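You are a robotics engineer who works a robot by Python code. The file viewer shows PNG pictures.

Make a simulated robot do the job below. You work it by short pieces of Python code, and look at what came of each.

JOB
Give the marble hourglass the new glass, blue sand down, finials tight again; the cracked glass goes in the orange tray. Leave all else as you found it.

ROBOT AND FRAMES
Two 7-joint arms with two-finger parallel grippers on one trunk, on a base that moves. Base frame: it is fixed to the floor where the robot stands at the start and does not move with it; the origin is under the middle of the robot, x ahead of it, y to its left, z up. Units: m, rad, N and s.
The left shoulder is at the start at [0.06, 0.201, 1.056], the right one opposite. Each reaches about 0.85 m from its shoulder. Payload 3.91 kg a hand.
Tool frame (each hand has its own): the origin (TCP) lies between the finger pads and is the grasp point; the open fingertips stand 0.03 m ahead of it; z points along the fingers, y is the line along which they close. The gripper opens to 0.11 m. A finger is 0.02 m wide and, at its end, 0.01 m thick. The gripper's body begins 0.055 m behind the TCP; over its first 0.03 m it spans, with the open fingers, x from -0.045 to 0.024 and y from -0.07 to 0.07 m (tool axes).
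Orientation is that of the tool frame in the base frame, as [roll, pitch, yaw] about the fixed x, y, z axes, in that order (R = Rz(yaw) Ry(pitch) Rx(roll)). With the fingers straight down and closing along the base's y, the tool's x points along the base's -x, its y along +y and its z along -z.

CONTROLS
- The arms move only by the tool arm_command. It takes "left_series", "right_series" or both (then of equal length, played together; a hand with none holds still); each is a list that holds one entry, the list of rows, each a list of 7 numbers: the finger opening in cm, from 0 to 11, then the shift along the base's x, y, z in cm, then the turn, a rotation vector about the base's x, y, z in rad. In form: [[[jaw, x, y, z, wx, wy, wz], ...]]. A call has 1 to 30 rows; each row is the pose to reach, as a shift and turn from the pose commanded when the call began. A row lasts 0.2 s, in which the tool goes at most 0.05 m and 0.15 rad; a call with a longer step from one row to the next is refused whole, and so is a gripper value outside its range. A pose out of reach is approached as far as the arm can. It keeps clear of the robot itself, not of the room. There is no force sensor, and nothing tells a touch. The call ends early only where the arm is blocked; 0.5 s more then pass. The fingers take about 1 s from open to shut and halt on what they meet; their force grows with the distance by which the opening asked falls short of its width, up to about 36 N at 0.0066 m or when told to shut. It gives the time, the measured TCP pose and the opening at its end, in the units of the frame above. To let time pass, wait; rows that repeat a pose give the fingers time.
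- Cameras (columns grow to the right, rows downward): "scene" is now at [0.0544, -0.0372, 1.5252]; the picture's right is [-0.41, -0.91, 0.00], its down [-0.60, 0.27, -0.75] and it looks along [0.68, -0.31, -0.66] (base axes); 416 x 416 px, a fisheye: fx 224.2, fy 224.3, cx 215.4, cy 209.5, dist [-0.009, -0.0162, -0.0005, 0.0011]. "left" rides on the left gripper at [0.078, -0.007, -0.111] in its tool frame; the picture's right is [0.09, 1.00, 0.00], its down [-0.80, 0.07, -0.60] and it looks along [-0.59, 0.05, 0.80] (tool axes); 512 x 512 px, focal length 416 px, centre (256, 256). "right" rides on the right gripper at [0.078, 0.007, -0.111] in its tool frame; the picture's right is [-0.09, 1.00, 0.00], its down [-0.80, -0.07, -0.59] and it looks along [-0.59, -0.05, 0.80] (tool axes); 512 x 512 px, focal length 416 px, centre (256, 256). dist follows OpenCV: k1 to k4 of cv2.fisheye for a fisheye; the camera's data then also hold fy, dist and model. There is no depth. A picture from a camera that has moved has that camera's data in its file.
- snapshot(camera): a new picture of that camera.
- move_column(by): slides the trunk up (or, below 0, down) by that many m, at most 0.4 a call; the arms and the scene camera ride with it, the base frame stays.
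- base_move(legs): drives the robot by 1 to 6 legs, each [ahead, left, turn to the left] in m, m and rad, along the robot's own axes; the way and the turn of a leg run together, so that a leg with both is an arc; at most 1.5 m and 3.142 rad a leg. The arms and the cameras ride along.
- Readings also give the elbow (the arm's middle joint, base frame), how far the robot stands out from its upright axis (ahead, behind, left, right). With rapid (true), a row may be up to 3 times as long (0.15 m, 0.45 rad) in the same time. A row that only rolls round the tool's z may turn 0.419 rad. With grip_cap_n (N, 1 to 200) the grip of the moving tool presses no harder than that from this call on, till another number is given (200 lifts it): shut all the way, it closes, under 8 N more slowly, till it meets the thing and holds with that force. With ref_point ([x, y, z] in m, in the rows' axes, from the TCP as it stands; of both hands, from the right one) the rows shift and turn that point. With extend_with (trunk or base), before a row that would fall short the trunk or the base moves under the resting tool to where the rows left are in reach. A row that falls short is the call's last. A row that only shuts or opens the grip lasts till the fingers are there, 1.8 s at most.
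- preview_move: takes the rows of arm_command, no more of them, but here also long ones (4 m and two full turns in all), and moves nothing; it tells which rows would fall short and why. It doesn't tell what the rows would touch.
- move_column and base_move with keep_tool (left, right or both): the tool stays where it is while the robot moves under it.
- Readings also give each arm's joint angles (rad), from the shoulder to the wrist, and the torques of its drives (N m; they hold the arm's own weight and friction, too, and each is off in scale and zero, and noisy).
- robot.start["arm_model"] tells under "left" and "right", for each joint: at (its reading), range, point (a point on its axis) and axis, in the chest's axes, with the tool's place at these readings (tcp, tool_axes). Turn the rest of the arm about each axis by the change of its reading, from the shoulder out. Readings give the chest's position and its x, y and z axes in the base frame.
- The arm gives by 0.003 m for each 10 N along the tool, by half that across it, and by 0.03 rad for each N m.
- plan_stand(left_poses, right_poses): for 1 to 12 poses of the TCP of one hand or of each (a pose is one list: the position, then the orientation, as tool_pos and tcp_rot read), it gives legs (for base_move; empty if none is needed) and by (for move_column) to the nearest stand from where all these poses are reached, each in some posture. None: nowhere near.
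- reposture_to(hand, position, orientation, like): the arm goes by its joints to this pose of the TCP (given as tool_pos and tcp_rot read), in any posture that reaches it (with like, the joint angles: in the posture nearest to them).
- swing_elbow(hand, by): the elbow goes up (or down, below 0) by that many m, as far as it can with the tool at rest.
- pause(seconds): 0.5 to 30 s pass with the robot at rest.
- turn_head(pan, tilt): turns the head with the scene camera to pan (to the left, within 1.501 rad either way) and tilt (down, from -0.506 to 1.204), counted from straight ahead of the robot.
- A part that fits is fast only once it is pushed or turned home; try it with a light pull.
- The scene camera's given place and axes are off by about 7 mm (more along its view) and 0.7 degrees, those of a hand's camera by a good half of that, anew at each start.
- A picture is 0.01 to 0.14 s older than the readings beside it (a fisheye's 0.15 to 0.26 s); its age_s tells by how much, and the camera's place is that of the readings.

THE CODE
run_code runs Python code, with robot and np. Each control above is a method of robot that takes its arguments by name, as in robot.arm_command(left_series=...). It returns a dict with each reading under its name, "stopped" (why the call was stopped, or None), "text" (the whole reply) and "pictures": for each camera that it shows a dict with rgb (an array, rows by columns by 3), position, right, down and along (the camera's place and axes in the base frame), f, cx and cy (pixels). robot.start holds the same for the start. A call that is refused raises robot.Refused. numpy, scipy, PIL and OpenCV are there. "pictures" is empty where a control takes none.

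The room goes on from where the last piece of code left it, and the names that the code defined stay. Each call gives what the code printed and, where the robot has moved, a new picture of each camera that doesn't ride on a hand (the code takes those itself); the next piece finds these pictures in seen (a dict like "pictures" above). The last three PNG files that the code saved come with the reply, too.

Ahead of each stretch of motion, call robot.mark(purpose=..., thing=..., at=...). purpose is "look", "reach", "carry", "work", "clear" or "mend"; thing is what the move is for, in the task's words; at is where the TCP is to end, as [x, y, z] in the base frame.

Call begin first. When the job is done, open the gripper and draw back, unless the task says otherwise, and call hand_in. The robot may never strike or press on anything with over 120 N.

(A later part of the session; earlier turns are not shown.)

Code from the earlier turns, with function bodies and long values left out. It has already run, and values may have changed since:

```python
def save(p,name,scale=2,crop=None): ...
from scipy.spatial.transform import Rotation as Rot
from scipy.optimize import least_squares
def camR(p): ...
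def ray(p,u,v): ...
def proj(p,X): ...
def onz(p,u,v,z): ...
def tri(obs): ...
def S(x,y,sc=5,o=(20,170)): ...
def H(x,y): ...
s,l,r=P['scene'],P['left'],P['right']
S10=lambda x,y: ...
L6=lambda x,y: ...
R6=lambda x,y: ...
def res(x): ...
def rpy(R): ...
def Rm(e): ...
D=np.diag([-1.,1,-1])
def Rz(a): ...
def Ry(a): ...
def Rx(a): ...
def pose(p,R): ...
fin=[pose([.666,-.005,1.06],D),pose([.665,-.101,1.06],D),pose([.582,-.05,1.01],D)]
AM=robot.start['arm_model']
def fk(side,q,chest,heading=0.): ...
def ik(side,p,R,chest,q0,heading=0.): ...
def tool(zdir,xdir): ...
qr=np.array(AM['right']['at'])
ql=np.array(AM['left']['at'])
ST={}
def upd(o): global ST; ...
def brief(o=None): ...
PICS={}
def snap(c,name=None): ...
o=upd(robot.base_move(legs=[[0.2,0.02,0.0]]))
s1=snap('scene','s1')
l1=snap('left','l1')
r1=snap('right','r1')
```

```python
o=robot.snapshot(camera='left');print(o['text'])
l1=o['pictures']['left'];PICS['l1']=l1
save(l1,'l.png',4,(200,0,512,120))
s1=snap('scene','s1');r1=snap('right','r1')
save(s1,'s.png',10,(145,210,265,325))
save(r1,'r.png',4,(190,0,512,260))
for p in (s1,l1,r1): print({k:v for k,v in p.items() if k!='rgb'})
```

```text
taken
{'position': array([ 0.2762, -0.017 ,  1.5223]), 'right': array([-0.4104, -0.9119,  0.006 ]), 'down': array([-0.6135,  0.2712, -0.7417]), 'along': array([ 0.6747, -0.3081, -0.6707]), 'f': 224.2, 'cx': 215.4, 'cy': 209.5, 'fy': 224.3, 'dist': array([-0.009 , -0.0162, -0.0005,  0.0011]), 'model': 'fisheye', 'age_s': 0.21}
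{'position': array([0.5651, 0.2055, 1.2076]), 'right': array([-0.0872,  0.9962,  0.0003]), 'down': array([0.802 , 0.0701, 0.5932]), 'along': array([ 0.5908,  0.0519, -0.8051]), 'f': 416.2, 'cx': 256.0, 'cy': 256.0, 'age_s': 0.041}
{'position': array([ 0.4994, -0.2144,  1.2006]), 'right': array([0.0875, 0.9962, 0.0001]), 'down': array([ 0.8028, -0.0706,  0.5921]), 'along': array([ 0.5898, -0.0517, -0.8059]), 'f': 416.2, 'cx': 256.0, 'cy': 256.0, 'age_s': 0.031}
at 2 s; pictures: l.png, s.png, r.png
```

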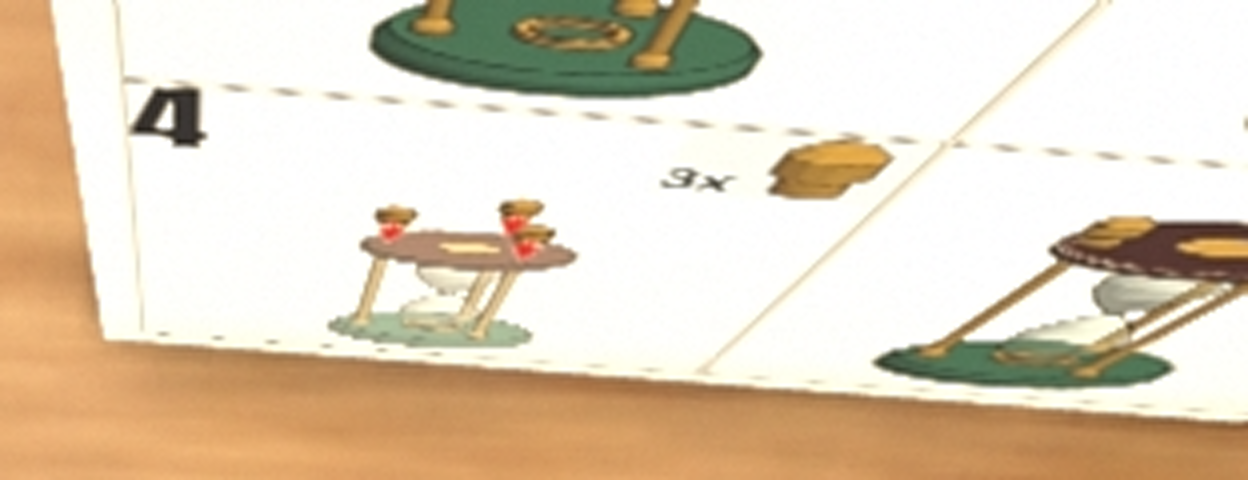

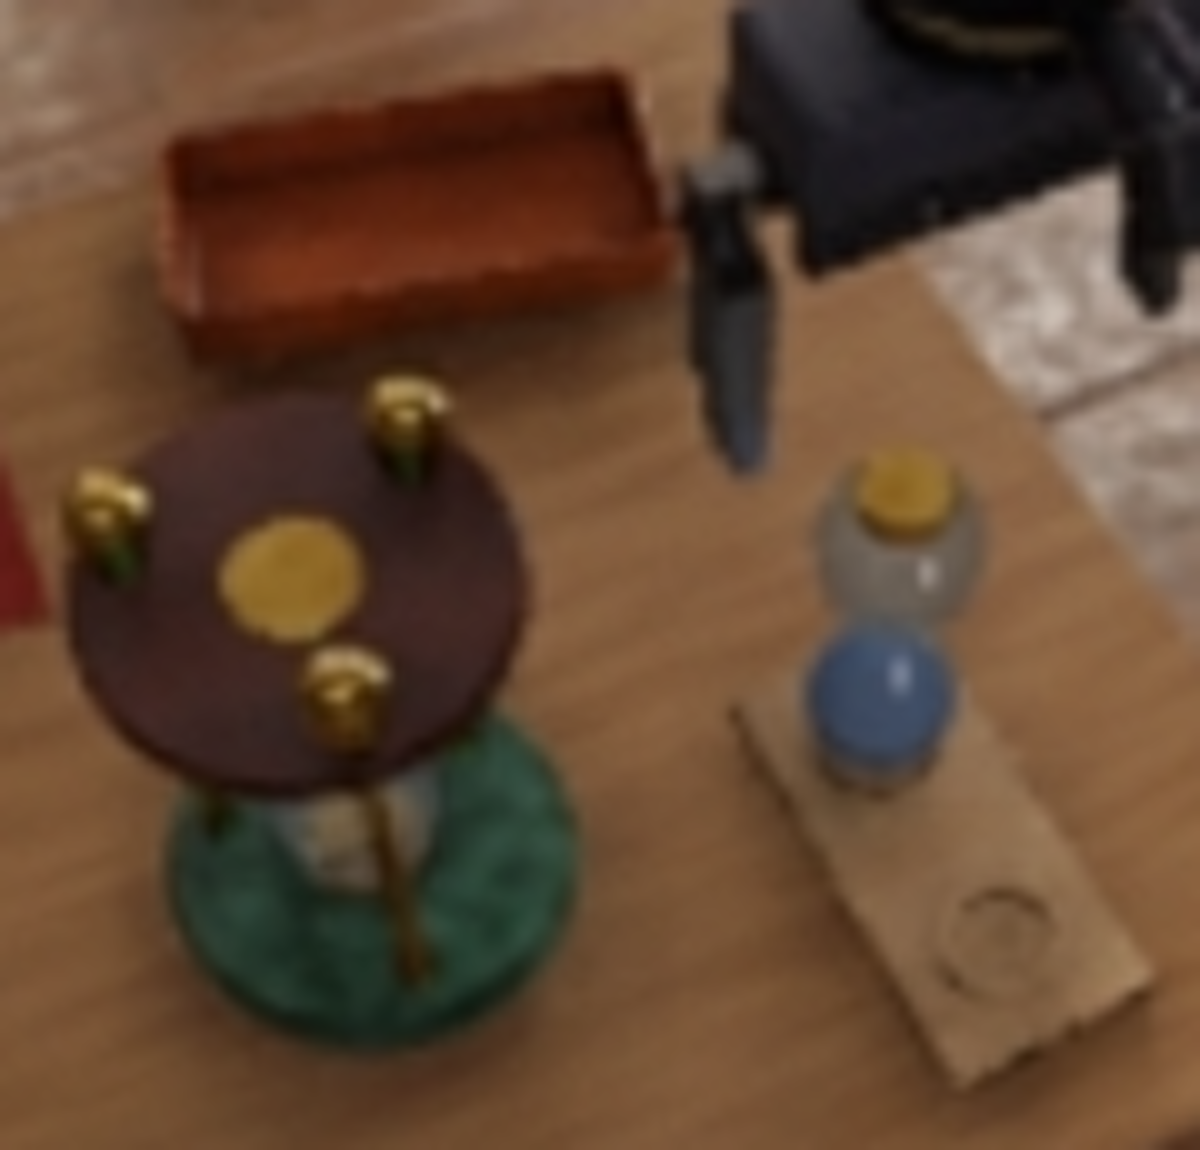

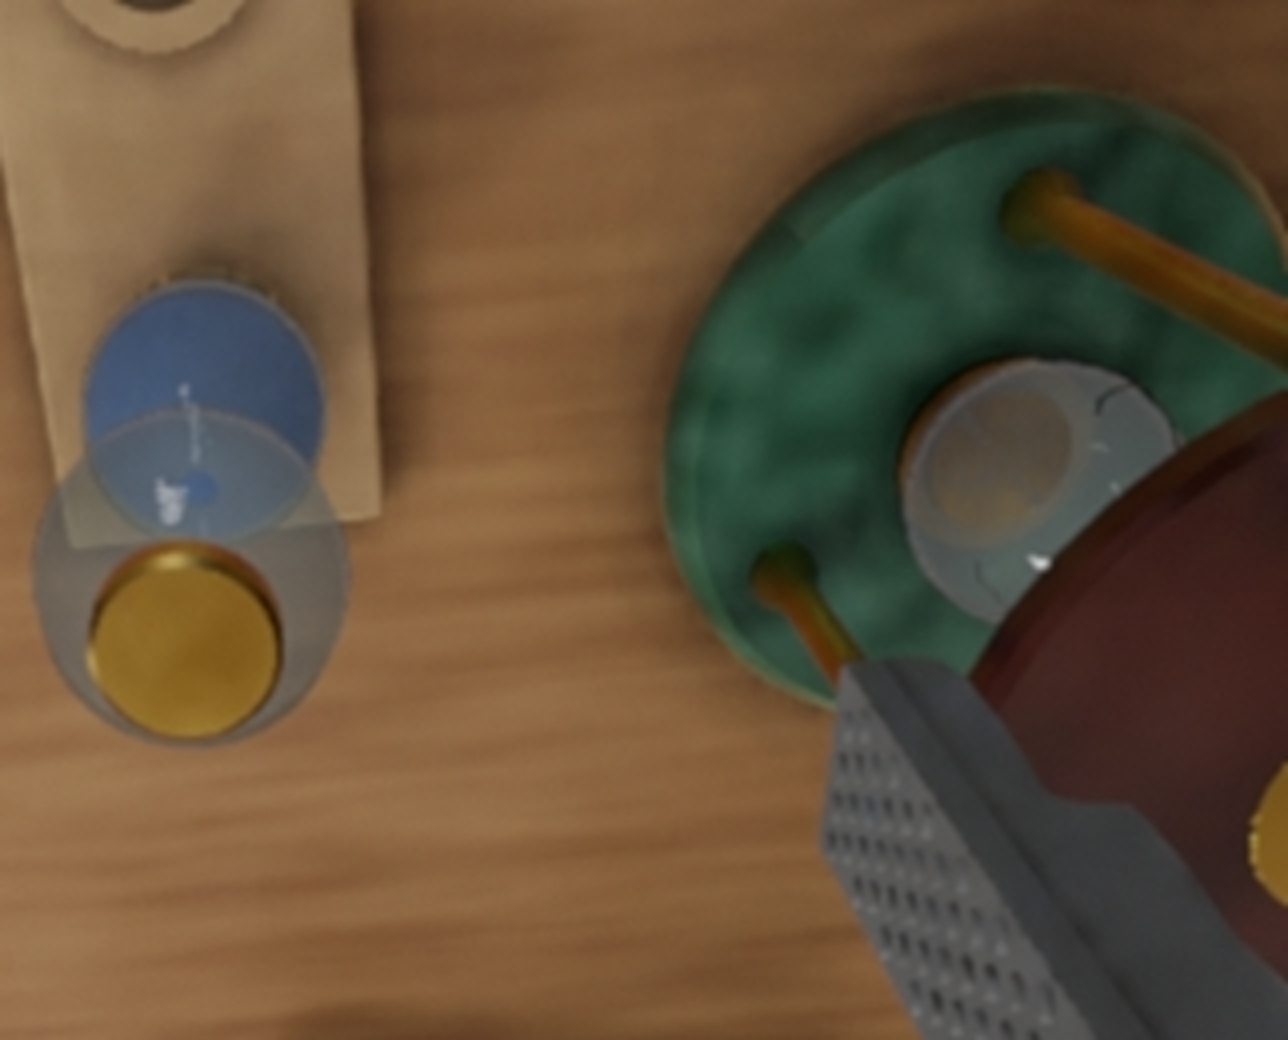

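```python
S5b=lambda x,y:S(x,y,5,(40,170)); S10b=lambda x,y:S(x,y,10,(145,210)); R4b=lambda x,y:S(x,y,4,(190,0))
OBS={
 'tcorner':[('s0',S(1166,490)),('r0',H(266,258)),('s1',S5b(1243,690))],
 'ring':[('s0',S10(940,718)),('r0',H(535,394)),('s1',S10b(998,938))],
 'rk_nr':[('s0',S10(1072,755)),('r0',H(456,332)),('s1',S10b(1152,972))],
 'rk_nl':[('s0',S10(895,828)),('r0',H(603,316)),('s1',S10b(962,1080))],
 'rk_fl':[('s0',S10(728,530)),('r0',H(613,563)),('s1',S10b(735,700)),('r1',R4b(380,517))],
 'rk_fr':[('r0',H(493,572)),('r1',R4b(72,547))],
 'blue':[('s0',S10(843,512)),('r0',H(551,548)),('s1',S10b(880,697)),('r1',R4b(203,405))],
 'ncap':[('s0',S10(830,282)),('s1',S10b(906,485)),('r1',R4b(183,650))],
 'candle':[('s0',S(526,538)),('l0',H(270,316)),('s1',S5b(531,810))],
 'card_nr':[('s0',S(480,674)),('l0',H(485,190)),('s1',S5b(472,922))],
 'card_top':[('s0',S(325,412)),('l0',H(442,620)),('s1',S5b(400,686))],
 'pC':[('s0',S10(432,727)),('l0',L6(125,295)),('s1',S10b(413,965)),('r1',R4b(1042,207))],
 'pB':[('s0',S10(487,547)),('r0',R6(272,572)),('r1',R4b(785,577))],
 'pA':[('s0',S10(277,610)),('s1',S10b(215,820)),('l1',H(32,114))],
 'fA':[('s0',S10(163,272)),('s1',S10b(107,508))],
 'fB':[('s0',S10(415,198)),('s1',S10b(408,410))],
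 'fC':[('s0',S10(338,390)),('s1',S10b(345,685))],
 'pc':[('s0',S10(312,335)),('s1',S10b(292,578))],
 'star1':[('s0',S(499,297)),('s1',S5b(450,454)),('l1',H(308,479))],
 'star2':[('s1',S5b(196,538)),('l1',H(700,501))],
 'gs1':[('s1',S5b(236,621)),('l1',H(678,363))],
 'gs2':[('s1',S5b(179,639)),('l1',H(778,369))],
 'gs3':[('s0',S(301,298)),('s1',S5b(213,444)),('l1',H(631,610))],
 'tr_fl':[('s0',S10(282,102)),('s1',S10b(168,148))],
 'tr_fr':[('s0',S10(678,38)),('s1',S10b(622,70))],
 'tr_nr':[('s0',S10(712,165)),('s1',S10b(675,228)),('r1',H(478,593))],
}
PICS.update(s1=s1,r1=r1,l1=l1)
CAL={k:np.zeros(6) for k in 'slr'}
def cor(p,c):
    R=camR(p);R2=R@Rot.from_rotvec(c[3:]).as_matrix();q=dict(p)
    q['position']=np.array(p['position'])+R@c[:3];q['right'],q['down'],q['along']=R2.T
    return q
def C(n): return cor(PICS[n],CAL[n[0]])
# tool-frame cameras for the fingertip corners
def toolcam(n,pos,e):
    p=dict(PICS[n]);R=Rm(e);p['position']=R.T@(p['position']-np.array(pos))
    for k in('right','down','along'):p[k]=R.T@p[k]
    return p
tcl=toolcam('l0',robot.start['left_tool_pos'],robot.start['left_tcp_rot']);tcr=toolcam('r0',robot.start['right_tool_pos'],robot.start['right_tcp_rot'])
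tips=np.array([[.01,-.055,.03],[-.01,-.055,.03],[.01,.055,.03],[-.01,.055,.03]])
print(proj(tcl,tips)*2,proj(tcr,tips)*2)
def ba(OBS,extra=None,verbose=True):
    names=list(OBS);X0=np.array([tri([(C(n),*uv) for n,uv in OBS[k]])[0] for k in names])
    def f(x):
        c={k:x[6*i:6*i+6] for i,k in enumerate('slr')};X=x[18:].reshape(-1,3);o=[]
        cs={n:cor(PICS[n],c[n[0]]) for n in set(n for k in names for n,_ in OBS[k])}
        for k,Xk in zip(names,X):
            for n,uv in OBS[k]: o+=list((proj(cs[n],Xk)[0]-uv)/(0.5 if n[0]=='s' else 0.7))
        o+=list(c['s'][:3]/.006)+list(c['s'][3:]/.01)
        for k in'lr':o+=list(c[k][:3]/.003)+list(c[k][3:]/.006)
        if extra:o+=list(extra(c,dict(zip(names,X))))
        return np.array(o)
    s_=least_squares(f,np.r_[CAL['s'],CAL['l'],CAL['r'],X0.ravel()],loss='soft_l1',x_scale=.01)
    x=s_.x
    for i,k in enumerate('slr'):CAL[k]=x[6*i:6*i+6]
    X=dict(zip(names,x[18:].reshape(-1,3)))
    if verbose:
        print(CAL)
        for k in names:print(k,X[k],[(n,np.round(proj(C(n),X[k])[0]-uv,1).tolist()) for n,uv in OBS[k]])
    return X
def ex(c,X):
    zt=X['star1'][2]
    return [(X[k][2]-zt)/.001 for k in('star2','gs1','gs2','gs3','tcorner')]+[(X['pA'][2]-X[k][2])/.001 for k in('pB','pC')]+[(X['fA'][2]-X[k][2])/.001 for k in('fB','fC')]+[(X['f'+k][i]-X['p'+k][i])/.001 for k in 'ABC' for i in(0,1)]
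X=ba(OBS,ex)
```

```text
[[209.8254 338.5611]
 [222.9892 433.9179]
 [809.6107 387.6089]
 [779.5933 476.2988]] [[219.2482 382.9902]
 [248.8027 471.2259]
 [813.9615 334.2001]
 [801.0839 429.2385]]
{'s': array([-0.0044,  0.0037, -0.0003, -0.0092,  0.0054,  0.0029]), 'l': array([-0.002 , -0.0005,  0.0017, -0.0005, -0.0031, -0.0097]), 'r': array([ 0.0005,  0.0009, -0.0026, -0.0009,  0.0074, -0.0066])}
tcorner [ 0.4337 -0.3716  0.7805] [('s0', [0.3, -0.8]), ('r0', [0.1, -0.6]), ('s1', [-1.1, -1.0])]
ring [ 0.5174 -0.2385  0.7923] [('s0', [0.2, 0.0]), ('r0', [0.2, -0.2]), ('s1', [-0.0, -0.6])]
rk_nr [ 0.4775 -0.2779  0.7933] [('s0', [0.5, 0.3]), ('r0', [0.1, 0.4]), ('s1', [-0.0, 0.4])]
rk_nl [ 0.4729 -0.2005  0.7967] [('s0', [0.4, 0.5]), ('r0', [0.2, 0.1]), ('s1', [0.0, -0.3])]
rk_fl [ 0.6455 -0.1959  0.79  ] [('s0', [-0.2, -0.2]), ('r0', [0.3, -0.1]), ('s1', [-0.5, -0.3]), ('r1', [-0.4, -0.2])]
rk_fr [ 0.6477 -0.2741  0.7892] [('r0', [0.2, -0.0]), ('r1', [-0.1, 0.0])]
blue [ 0.6067 -0.2355  0.8196] [('s0', [0.2, 0.7]), ('r0', [-0.0, 0.5]), ('s1', [-0.1, 0.5]), ('r1', [-0.0, 0.0])]
ncap [ 0.606  -0.2347  0.9552] [('s0', [0.1, -0.0]), ('s1', [0.2, 0.3]), ('r1', [0.1, 0.1])]
candle [0.5094 0.0953 0.8887] [('s0', [0.2, 0.0]), ('l0', [-0.0, 0.0]), ('s1', [-0.2, 0.1])]
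card_nr [0.4813 0.1768 0.7818] [('s0', [0.2, -0.8]), ('l0', [0.2, -0.0]), ('s1', [0.2, 0.2])]
card_top [0.5721 0.1758 0.9913] [('s0', [6.3, -0.3]), ('l0', [-0.0, -0.1]), ('s1', [-17.0, 0.1])]
pC [ 0.5829 -0.0501  0.8063] [('s0', [0.1, -0.0]), ('l0', [0.0, 0.1]), ('s1', [0.3, -0.1]), ('r1', [-0.0, -0.1])]
pB [ 0.6628 -0.0974  0.8063] [('s0', [0.2, -0.1]), ('r0', [0.5, 0.1]), ('r1', [-0.4, -0.1])]
pA [ 0.6624 -0.0044  0.8063] [('s0', [0.1, 0.3]), ('s1', [0.2, -0.3]), ('l1', [-0.0, 0.1])]
fA [ 0.6626 -0.0048  1.0002] [('s0', [0.0, 0.1]), ('s1', [-0.3, 0.2])]
fB [ 0.6629 -0.0977  1.0003] [('s0', [-0.4, 0.1]), ('s1', [0.0, 0.0])]
fC [ 0.5827 -0.0505  1.0001] [('s0', [-0.3, -0.2]), ('s1', [-0.1, 0.1])]
pc [ 0.6382 -0.05    0.9738] [('s0', [0.1, -0.0]), ('s1', [-0.1, 0.0])]
star1 [0.8657 0.1011 0.7805] [('s0', [0.0, 0.3]), ('s1', [-0.0, 0.1]), ('l1', [-0.1, 0.2])]
star2 [0.8579 0.3454 0.7804] [('s1', [-0.5, -0.1]), ('l1', [-0.2, -0.1])]
gs1 [0.7658 0.3119 0.7805] [('s1', [-0.1, 0.0]), ('l1', [-0.0, 0.0])]
gs2 [0.7639 0.3684 0.7804] [('s1', [-0.3, -0.1]), ('l1', [-0.1, -0.1])]
gs3 [0.954  0.3193 0.7805] [('s0', [-0.0, 0.1]), ('s1', [0.3, -0.2]), ('l1', [0.1, -0.0])]
tr_fl [ 0.9704 -0.0761  0.8232] [('s0', [0.1, -0.0]), ('s1', [-0.1, 0.0])]
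tr_fr [ 0.9433 -0.2805  0.8144] [('s0', [-0.1, 0.1]), ('s1', [0.1, -0.0])]
tr_nr [ 0.8433 -0.2617  0.8158] [('s0', [-0.4, -0.3]), ('s1', [-0.0, 0.5]), ('r1', [-0.2, 0.0])]
at 2 s; pictures: none, as the robot has not moved
```

```python
del OBS['card_top']
X=ba(OBS,ex,False);print(CAL)
def ony(p,u,v,y):
    o,d=ray(p,u,v); return o+d*(y-o[1])/d[1]
print(tri([(C('l0'),*H(442,620)),(C('s1'),*S5b(400,686))]))
print(ony(C('s1'),*S5b(400,686),.177), ony(C('s0'),*S(442,478),.177), onz(C('l1'),*H(452,170),.782))
print(onz(C('s1'),*S5b(0,800),.9),onz(C('s1'),*S5b(0,800),.93))
save(PICS['s1'],'s.png',6,(0,240,160,400))
save(PICS['s0'],'s0.png',6,(0,200,160,360))
```

```text
{'s': array([-0.0035,  0.0053,  0.0005, -0.0075,  0.0041,  0.0026]), 'l': array([-0.0019, -0.0003,  0.0013,  0.0001, -0.0033, -0.0104]), 'r': array([ 0.0006,  0.0008, -0.0026, -0.0014,  0.0074, -0.0069])}
(array([0.6026, 0.1587, 0.9388]), [array([-16.8, -18.8]), array([-6.6, -3.2])])
[0.6607 0.177  0.8005] [0.6595 0.177  0.7955] [0.6744 0.1807 0.782 ]
[0.5904 0.474  0.9   ] [0.5751 0.4504 0.93  ]
at 2 s; pictures: s.png, s0.png
```

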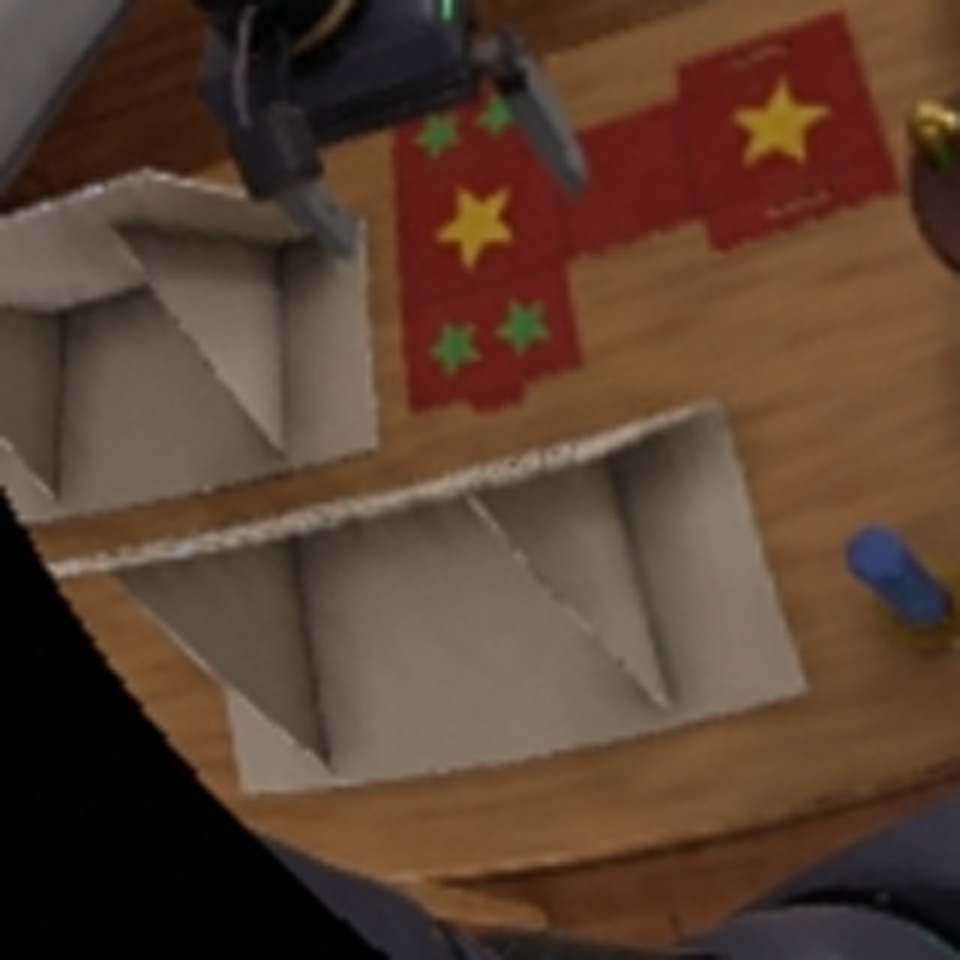

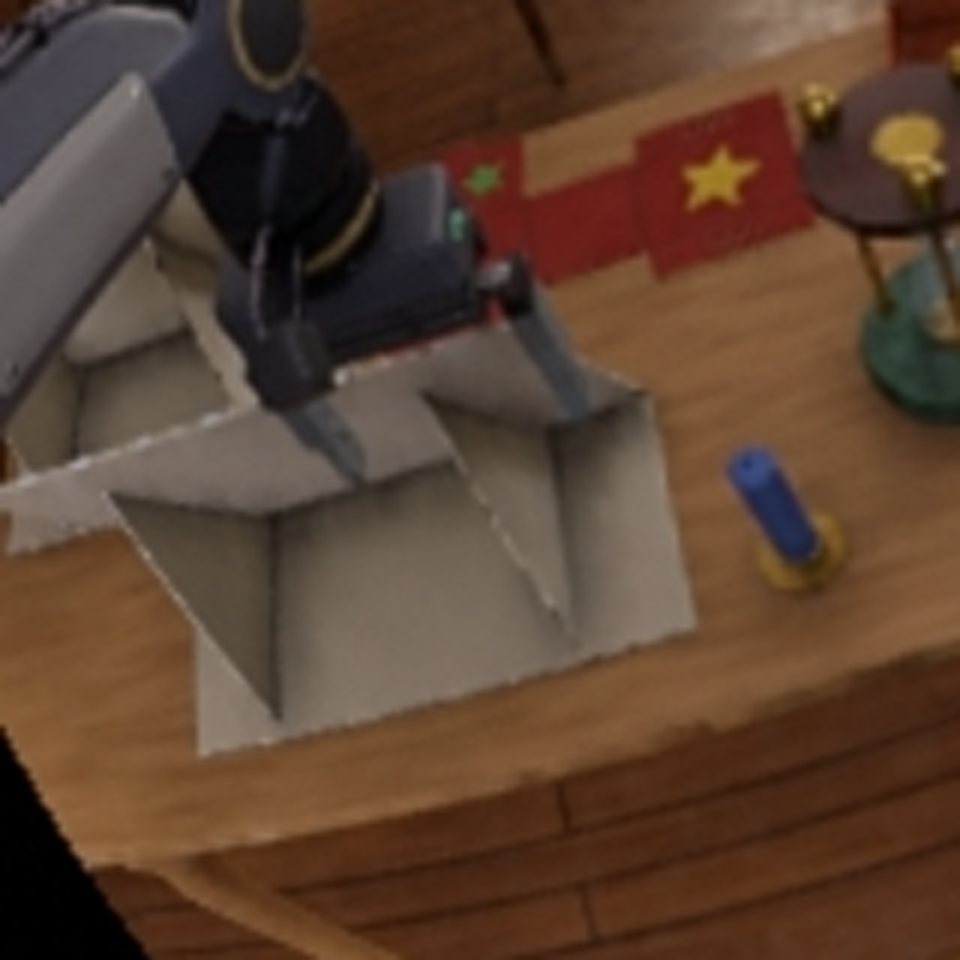

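```python
from scipy.spatial.transform import Slerp
from scipy.ndimage import gaussian_filter1d
CMD={sd:dict(p=np.array(ST[sd+'_tool_pos']),R=Rm(ST[sd+'_tcp_rot']),j=11.) for sd in('left','right')}
def meas(sd): return np.array(ST[sd+'_tool_pos']),Rm(ST[sd+'_tcp_rot'])
def plan(sd,wps,v=0.04,w=0.135,rnd=0.0,start=None,n=None):
    """wps: list of (pos,R,jaw cm); returns list of (p,R,j) rows, eased in and out, corners rounded"""
    c=start or CMD[sd];W=[(c['p'],c['R'],c['j'])]
    for p,R,j in wps: W.append((W[-1][0] if p is None else np.array(p,float),W[-1][1] if R is None else R,W[-1][2] if j is None else j))
    d=[max(np.linalg.norm(b[0]-a[0])/v,Rot.from_matrix(b[1]@a[1].T).magnitude()/w,1e-3) for a,b in zip(W,W[1:])]
    T=np.r_[0,np.cumsum(d)];N=n or int(np.ceil(T[-1]+1))
    vel=np.ones(N)
    if N>2: vel[0]=vel[-1]=.5
    t=np.cumsum(vel)/vel.sum()*T[-1];t[-1]=T[-1]
    Pp=np.array([a[0] for a in W]);sl=Slerp(T,Rot.from_matrix([a[1] for a in W]));J=[a[2] for a in W]
    def pos(tt): return np.array([np.interp(tt,T,Pp[:,i]) for i in range(3)]).T
    out=[]
    for tt in t:
        h=min(rnd,tt,T[-1]-tt)
        out.append((pos(tt+np.linspace(-h,h,9)).mean(0),sl(min(tt,T[-1])).as_matrix(),float(np.interp(tt,T,J))))
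    return out
def torows(sd,pl):
    c=CMD[sd];rows=[];prev=np.zeros(3)
    for p,R,j in pl:
        rv=Rot.from_matrix(R@c['R'].T).as_rotvec();a=np.linalg.norm(rv)
        ax=rv/a if a>1e-7 else (prev/np.linalg.norm(prev) if np.linalg.norm(prev)>1 else rv)
        rv=min([ax*(a+2*np.pi*k) for k in(-1,0,1)],key=lambda x:np.linalg.norm(x-prev));prev=rv
        rows.append([float(j),*map(float,(p-c['p'])*100),*map(float,rv)])
    return rows
def prev(sd,pl):
    o=robot.preview_move(**{sd+'_series':[torows(sd,pl)]});print(o['text']);return o
def run(left=None,right=None,show=True,**kw):
    pls={k:list(v) for k,v in(('left',left),('right',right)) if v}
    n=max(map(len,pls.values()))
    for v in pls.values(): v+= [v[-1]]*(n-len(v))
    o=robot.arm_command(**{k+'_series':[torows(k,v)] for k,v in pls.items()},**kw);upd(o)
    for k,v in pls.items():
        CMD[k]=dict(p=v[-1][0].copy(),R=v[-1][1].copy(),j=v[-1][2])
        p,R=meas(k)
        if show: print(k,'p',p,'err mm',((p-CMD[k]['p'])*1000).round(1),'rot err',Rot.from_matrix(R@CMD[k]['R'].T).as_rotvec().round(3),'open',o[k+'_opening'],'q',o[k+'_joint angles'],'tq',o[k+'_joint torques'],'t',o['clock'])
    if o['stopped'] or 'short' in o['text']: print('!!',o['stopped'],o['text'])
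    return o
def Y(a): return Rz(a)@D
fC=np.array([.5828,-.0503]);fB=np.array([.6629,-.0975]);fA=np.array([.6626,-.0046]);HC=(fA+fB+fC)/3
pl=plan('right',[([*fC,1.075],Y(-2.0),5)],w=.3)
prev('right',pl+[(pl[-1][0],Y(-2.0+a),5) for a in np.arange(.4,5.7,.4)])
def pinch(phi,camside=1,rad=.08,z=.968):
    u=np.array([np.cos(phi),np.sin(phi),0]);return np.r_[HC,z]+rad*u,tool(-u,camside*np.cross([0,0,1],u))
for ph in(130,140):
  for cs in(1,-1):
    p,R=pinch(np.radians(ph),cs);print(ph,cs)
    prev('left',plan('left',[(pinch(np.radians(ph),cs,.13,1.12)[0],R,6),(p,R,6)],v=.06,w=.2))
    q,e,a=ik('left',p,R,np.array(ST['chest position']),ql);print(q,e,a)
print([onz(C('s1'),*S10b(*q),.972) for q in[(68,610),(530,590),(300,394),(290,790)]])
```

```text
every row is in reach
130 1
every row is in reach
[-0.4115  0.9804 -0.2817  2.5049  2.5126  1.7013 -1.7957] 1.826064487691235e-05 0.0006617669602358294
130 -1
left hand would fall short: row 15, 16, 17 (row 15: joint 2, 5 at its end (1 is at the shoulder); short by 0.015 m and 0.0 rad; another posture of the arm reaches the last pose; with extend_with the robot looks for a place from which the rows are in reach)
[-0.1724  0.947  -0.0497  2.5059 -0.682  -1.569  -1.9682] 2.4070506808349412e-05 0.0007290712631032596
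140 1
left hand would fall short: row 10, 11, 12, 13 (row 10: joint 4, 5 at its end (1 is at the shoulder); short by 0.019 m and 0.105 rad; another posture of the arm reaches the last pose; with extend_with the robot looks for a place from which the rows are in reach)
[ 0.3682  1.2889  0.6349  2.5568 -0.488  -1.4864  0.4473] 1.7121918496747224e-05 0.0005728207402705665
140 -1
left hand would fall short: row 13, 14, 15, 16, 17 (row 13: joint 4 at its end (1 is at the shoulder); short by 0.017 m and 0.192 rad; another posture of the arm reaches the last pose; with extend_with the robot looks for a place from which the rows are in reach)
[-1.4606  1.6429 -0.9044  2.5566 -2.8323  1.7944  2.5161] 5.591442216293833e-05 0.0021705423453041183
[array([0.6525, 0.0148, 0.972 ]), array([ 0.6085, -0.1127,  0.972 ]), array([ 0.7025, -0.0736,  0.972 ]), array([ 0.5728, -0.028 ,  0.972 ])]
at 2 s; pictures: scene
```

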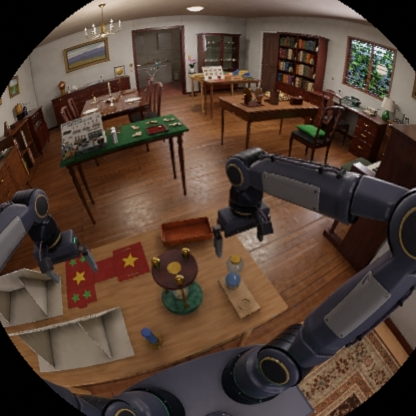

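```python
robot.mark(purpose='reach',thing='near finial',at=[*fC,1.02])
run(right=plan('right',[([.580,-.085,1.085],Y(-.65),9)]))
save(snap('right','r2'),'r.png',2)
run(right=plan('right',[([*fC,1.062],Y(-1.8),6)]))
save(snap('right','r3'),'r3.png',2)
```

```text
right p [ 0.5785 -0.0847  1.0837] err mm [-1.5  0.3 -1.3] rot err [-0.005  0.     0.001] open 0.0899 q [-0.452, 0.202, 0.086, 1.845, -0.344, 1.285, 1.312] tq [-1.98, -6.84, 1.69, -5.96, 0.03, -0.12, -0.04] t 4.4
right p [ 0.581  -0.0491  1.0608] err mm [-1.8  1.2 -1.2] rot err [-0.003  0.005 -0.004] open 0.0651 q [-0.634, 0.295, -0.066, 1.845, -0.302, 1.204, 2.51] tq [-2.23, -6.94, 1.52, -6.49, 0.09, 0.01, -0.04] t 7.3
at 7 s; pictures: scene, r.png, r3.png
```

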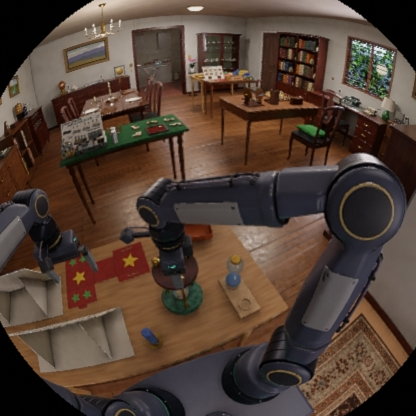

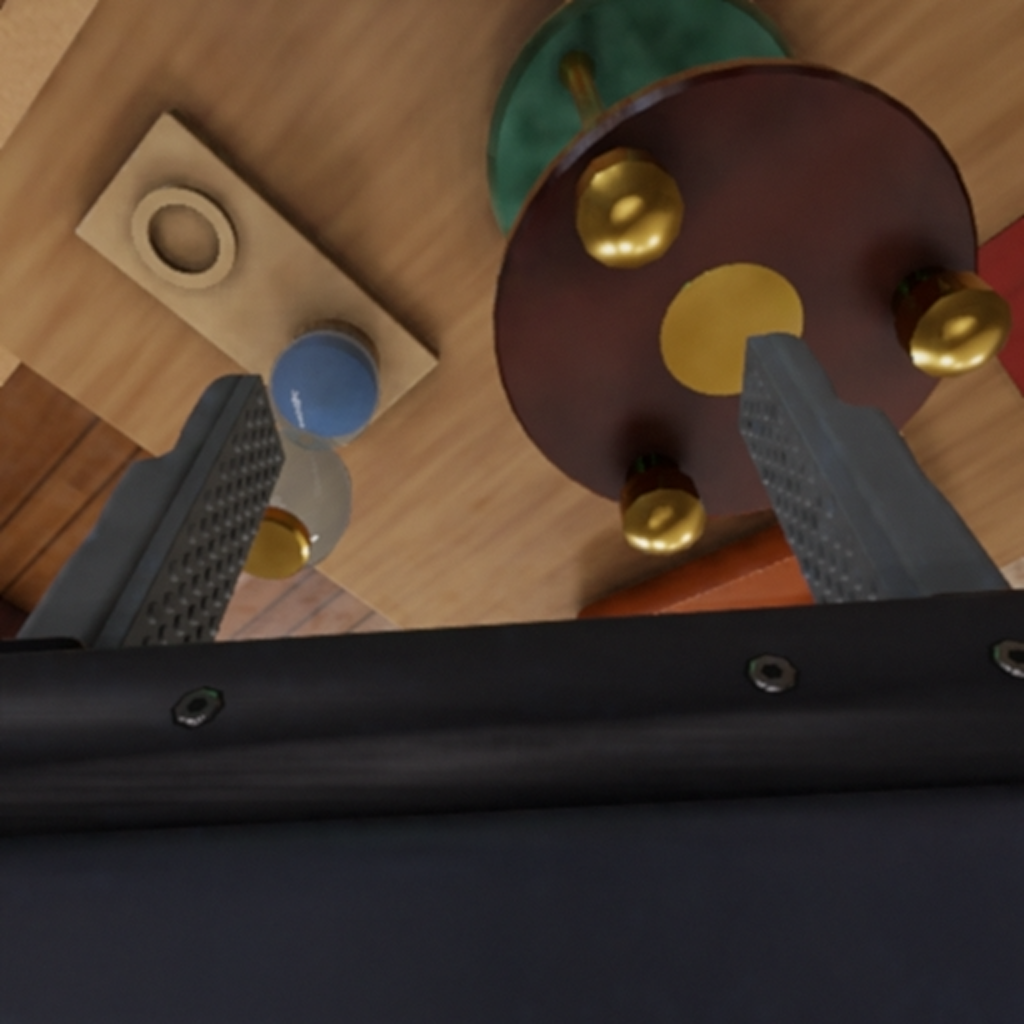

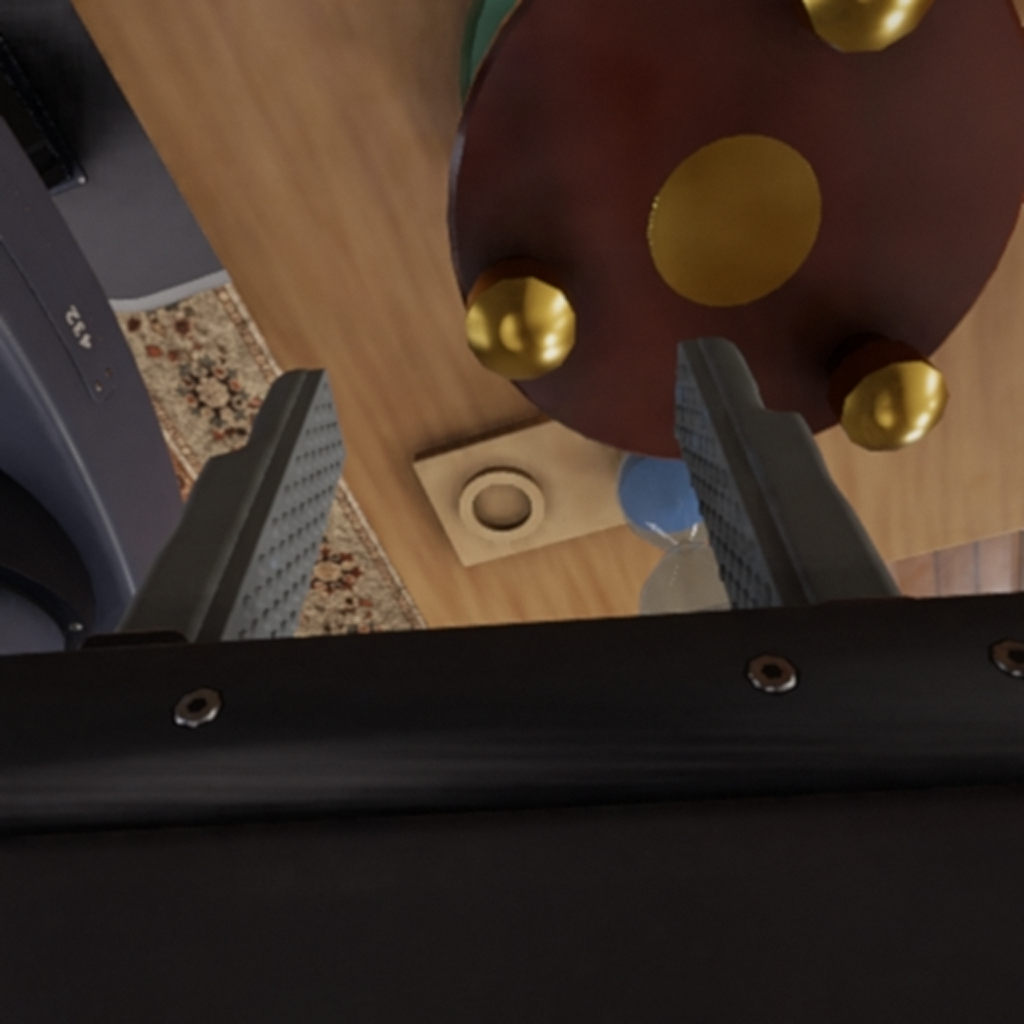

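```python
def gam(p,g=.6):
    q=dict(p);q['rgb']=(255*(p['rgb']/255.)**g).astype(np.uint8);return q
save(gam(PICS['r2']),'a.png',5,(240,20,512,290))
save(gam(PICS['r3']),'b.png',5,(215,0,512,240))
```

```text
at 7 s; pictures: a.png, b.png
```

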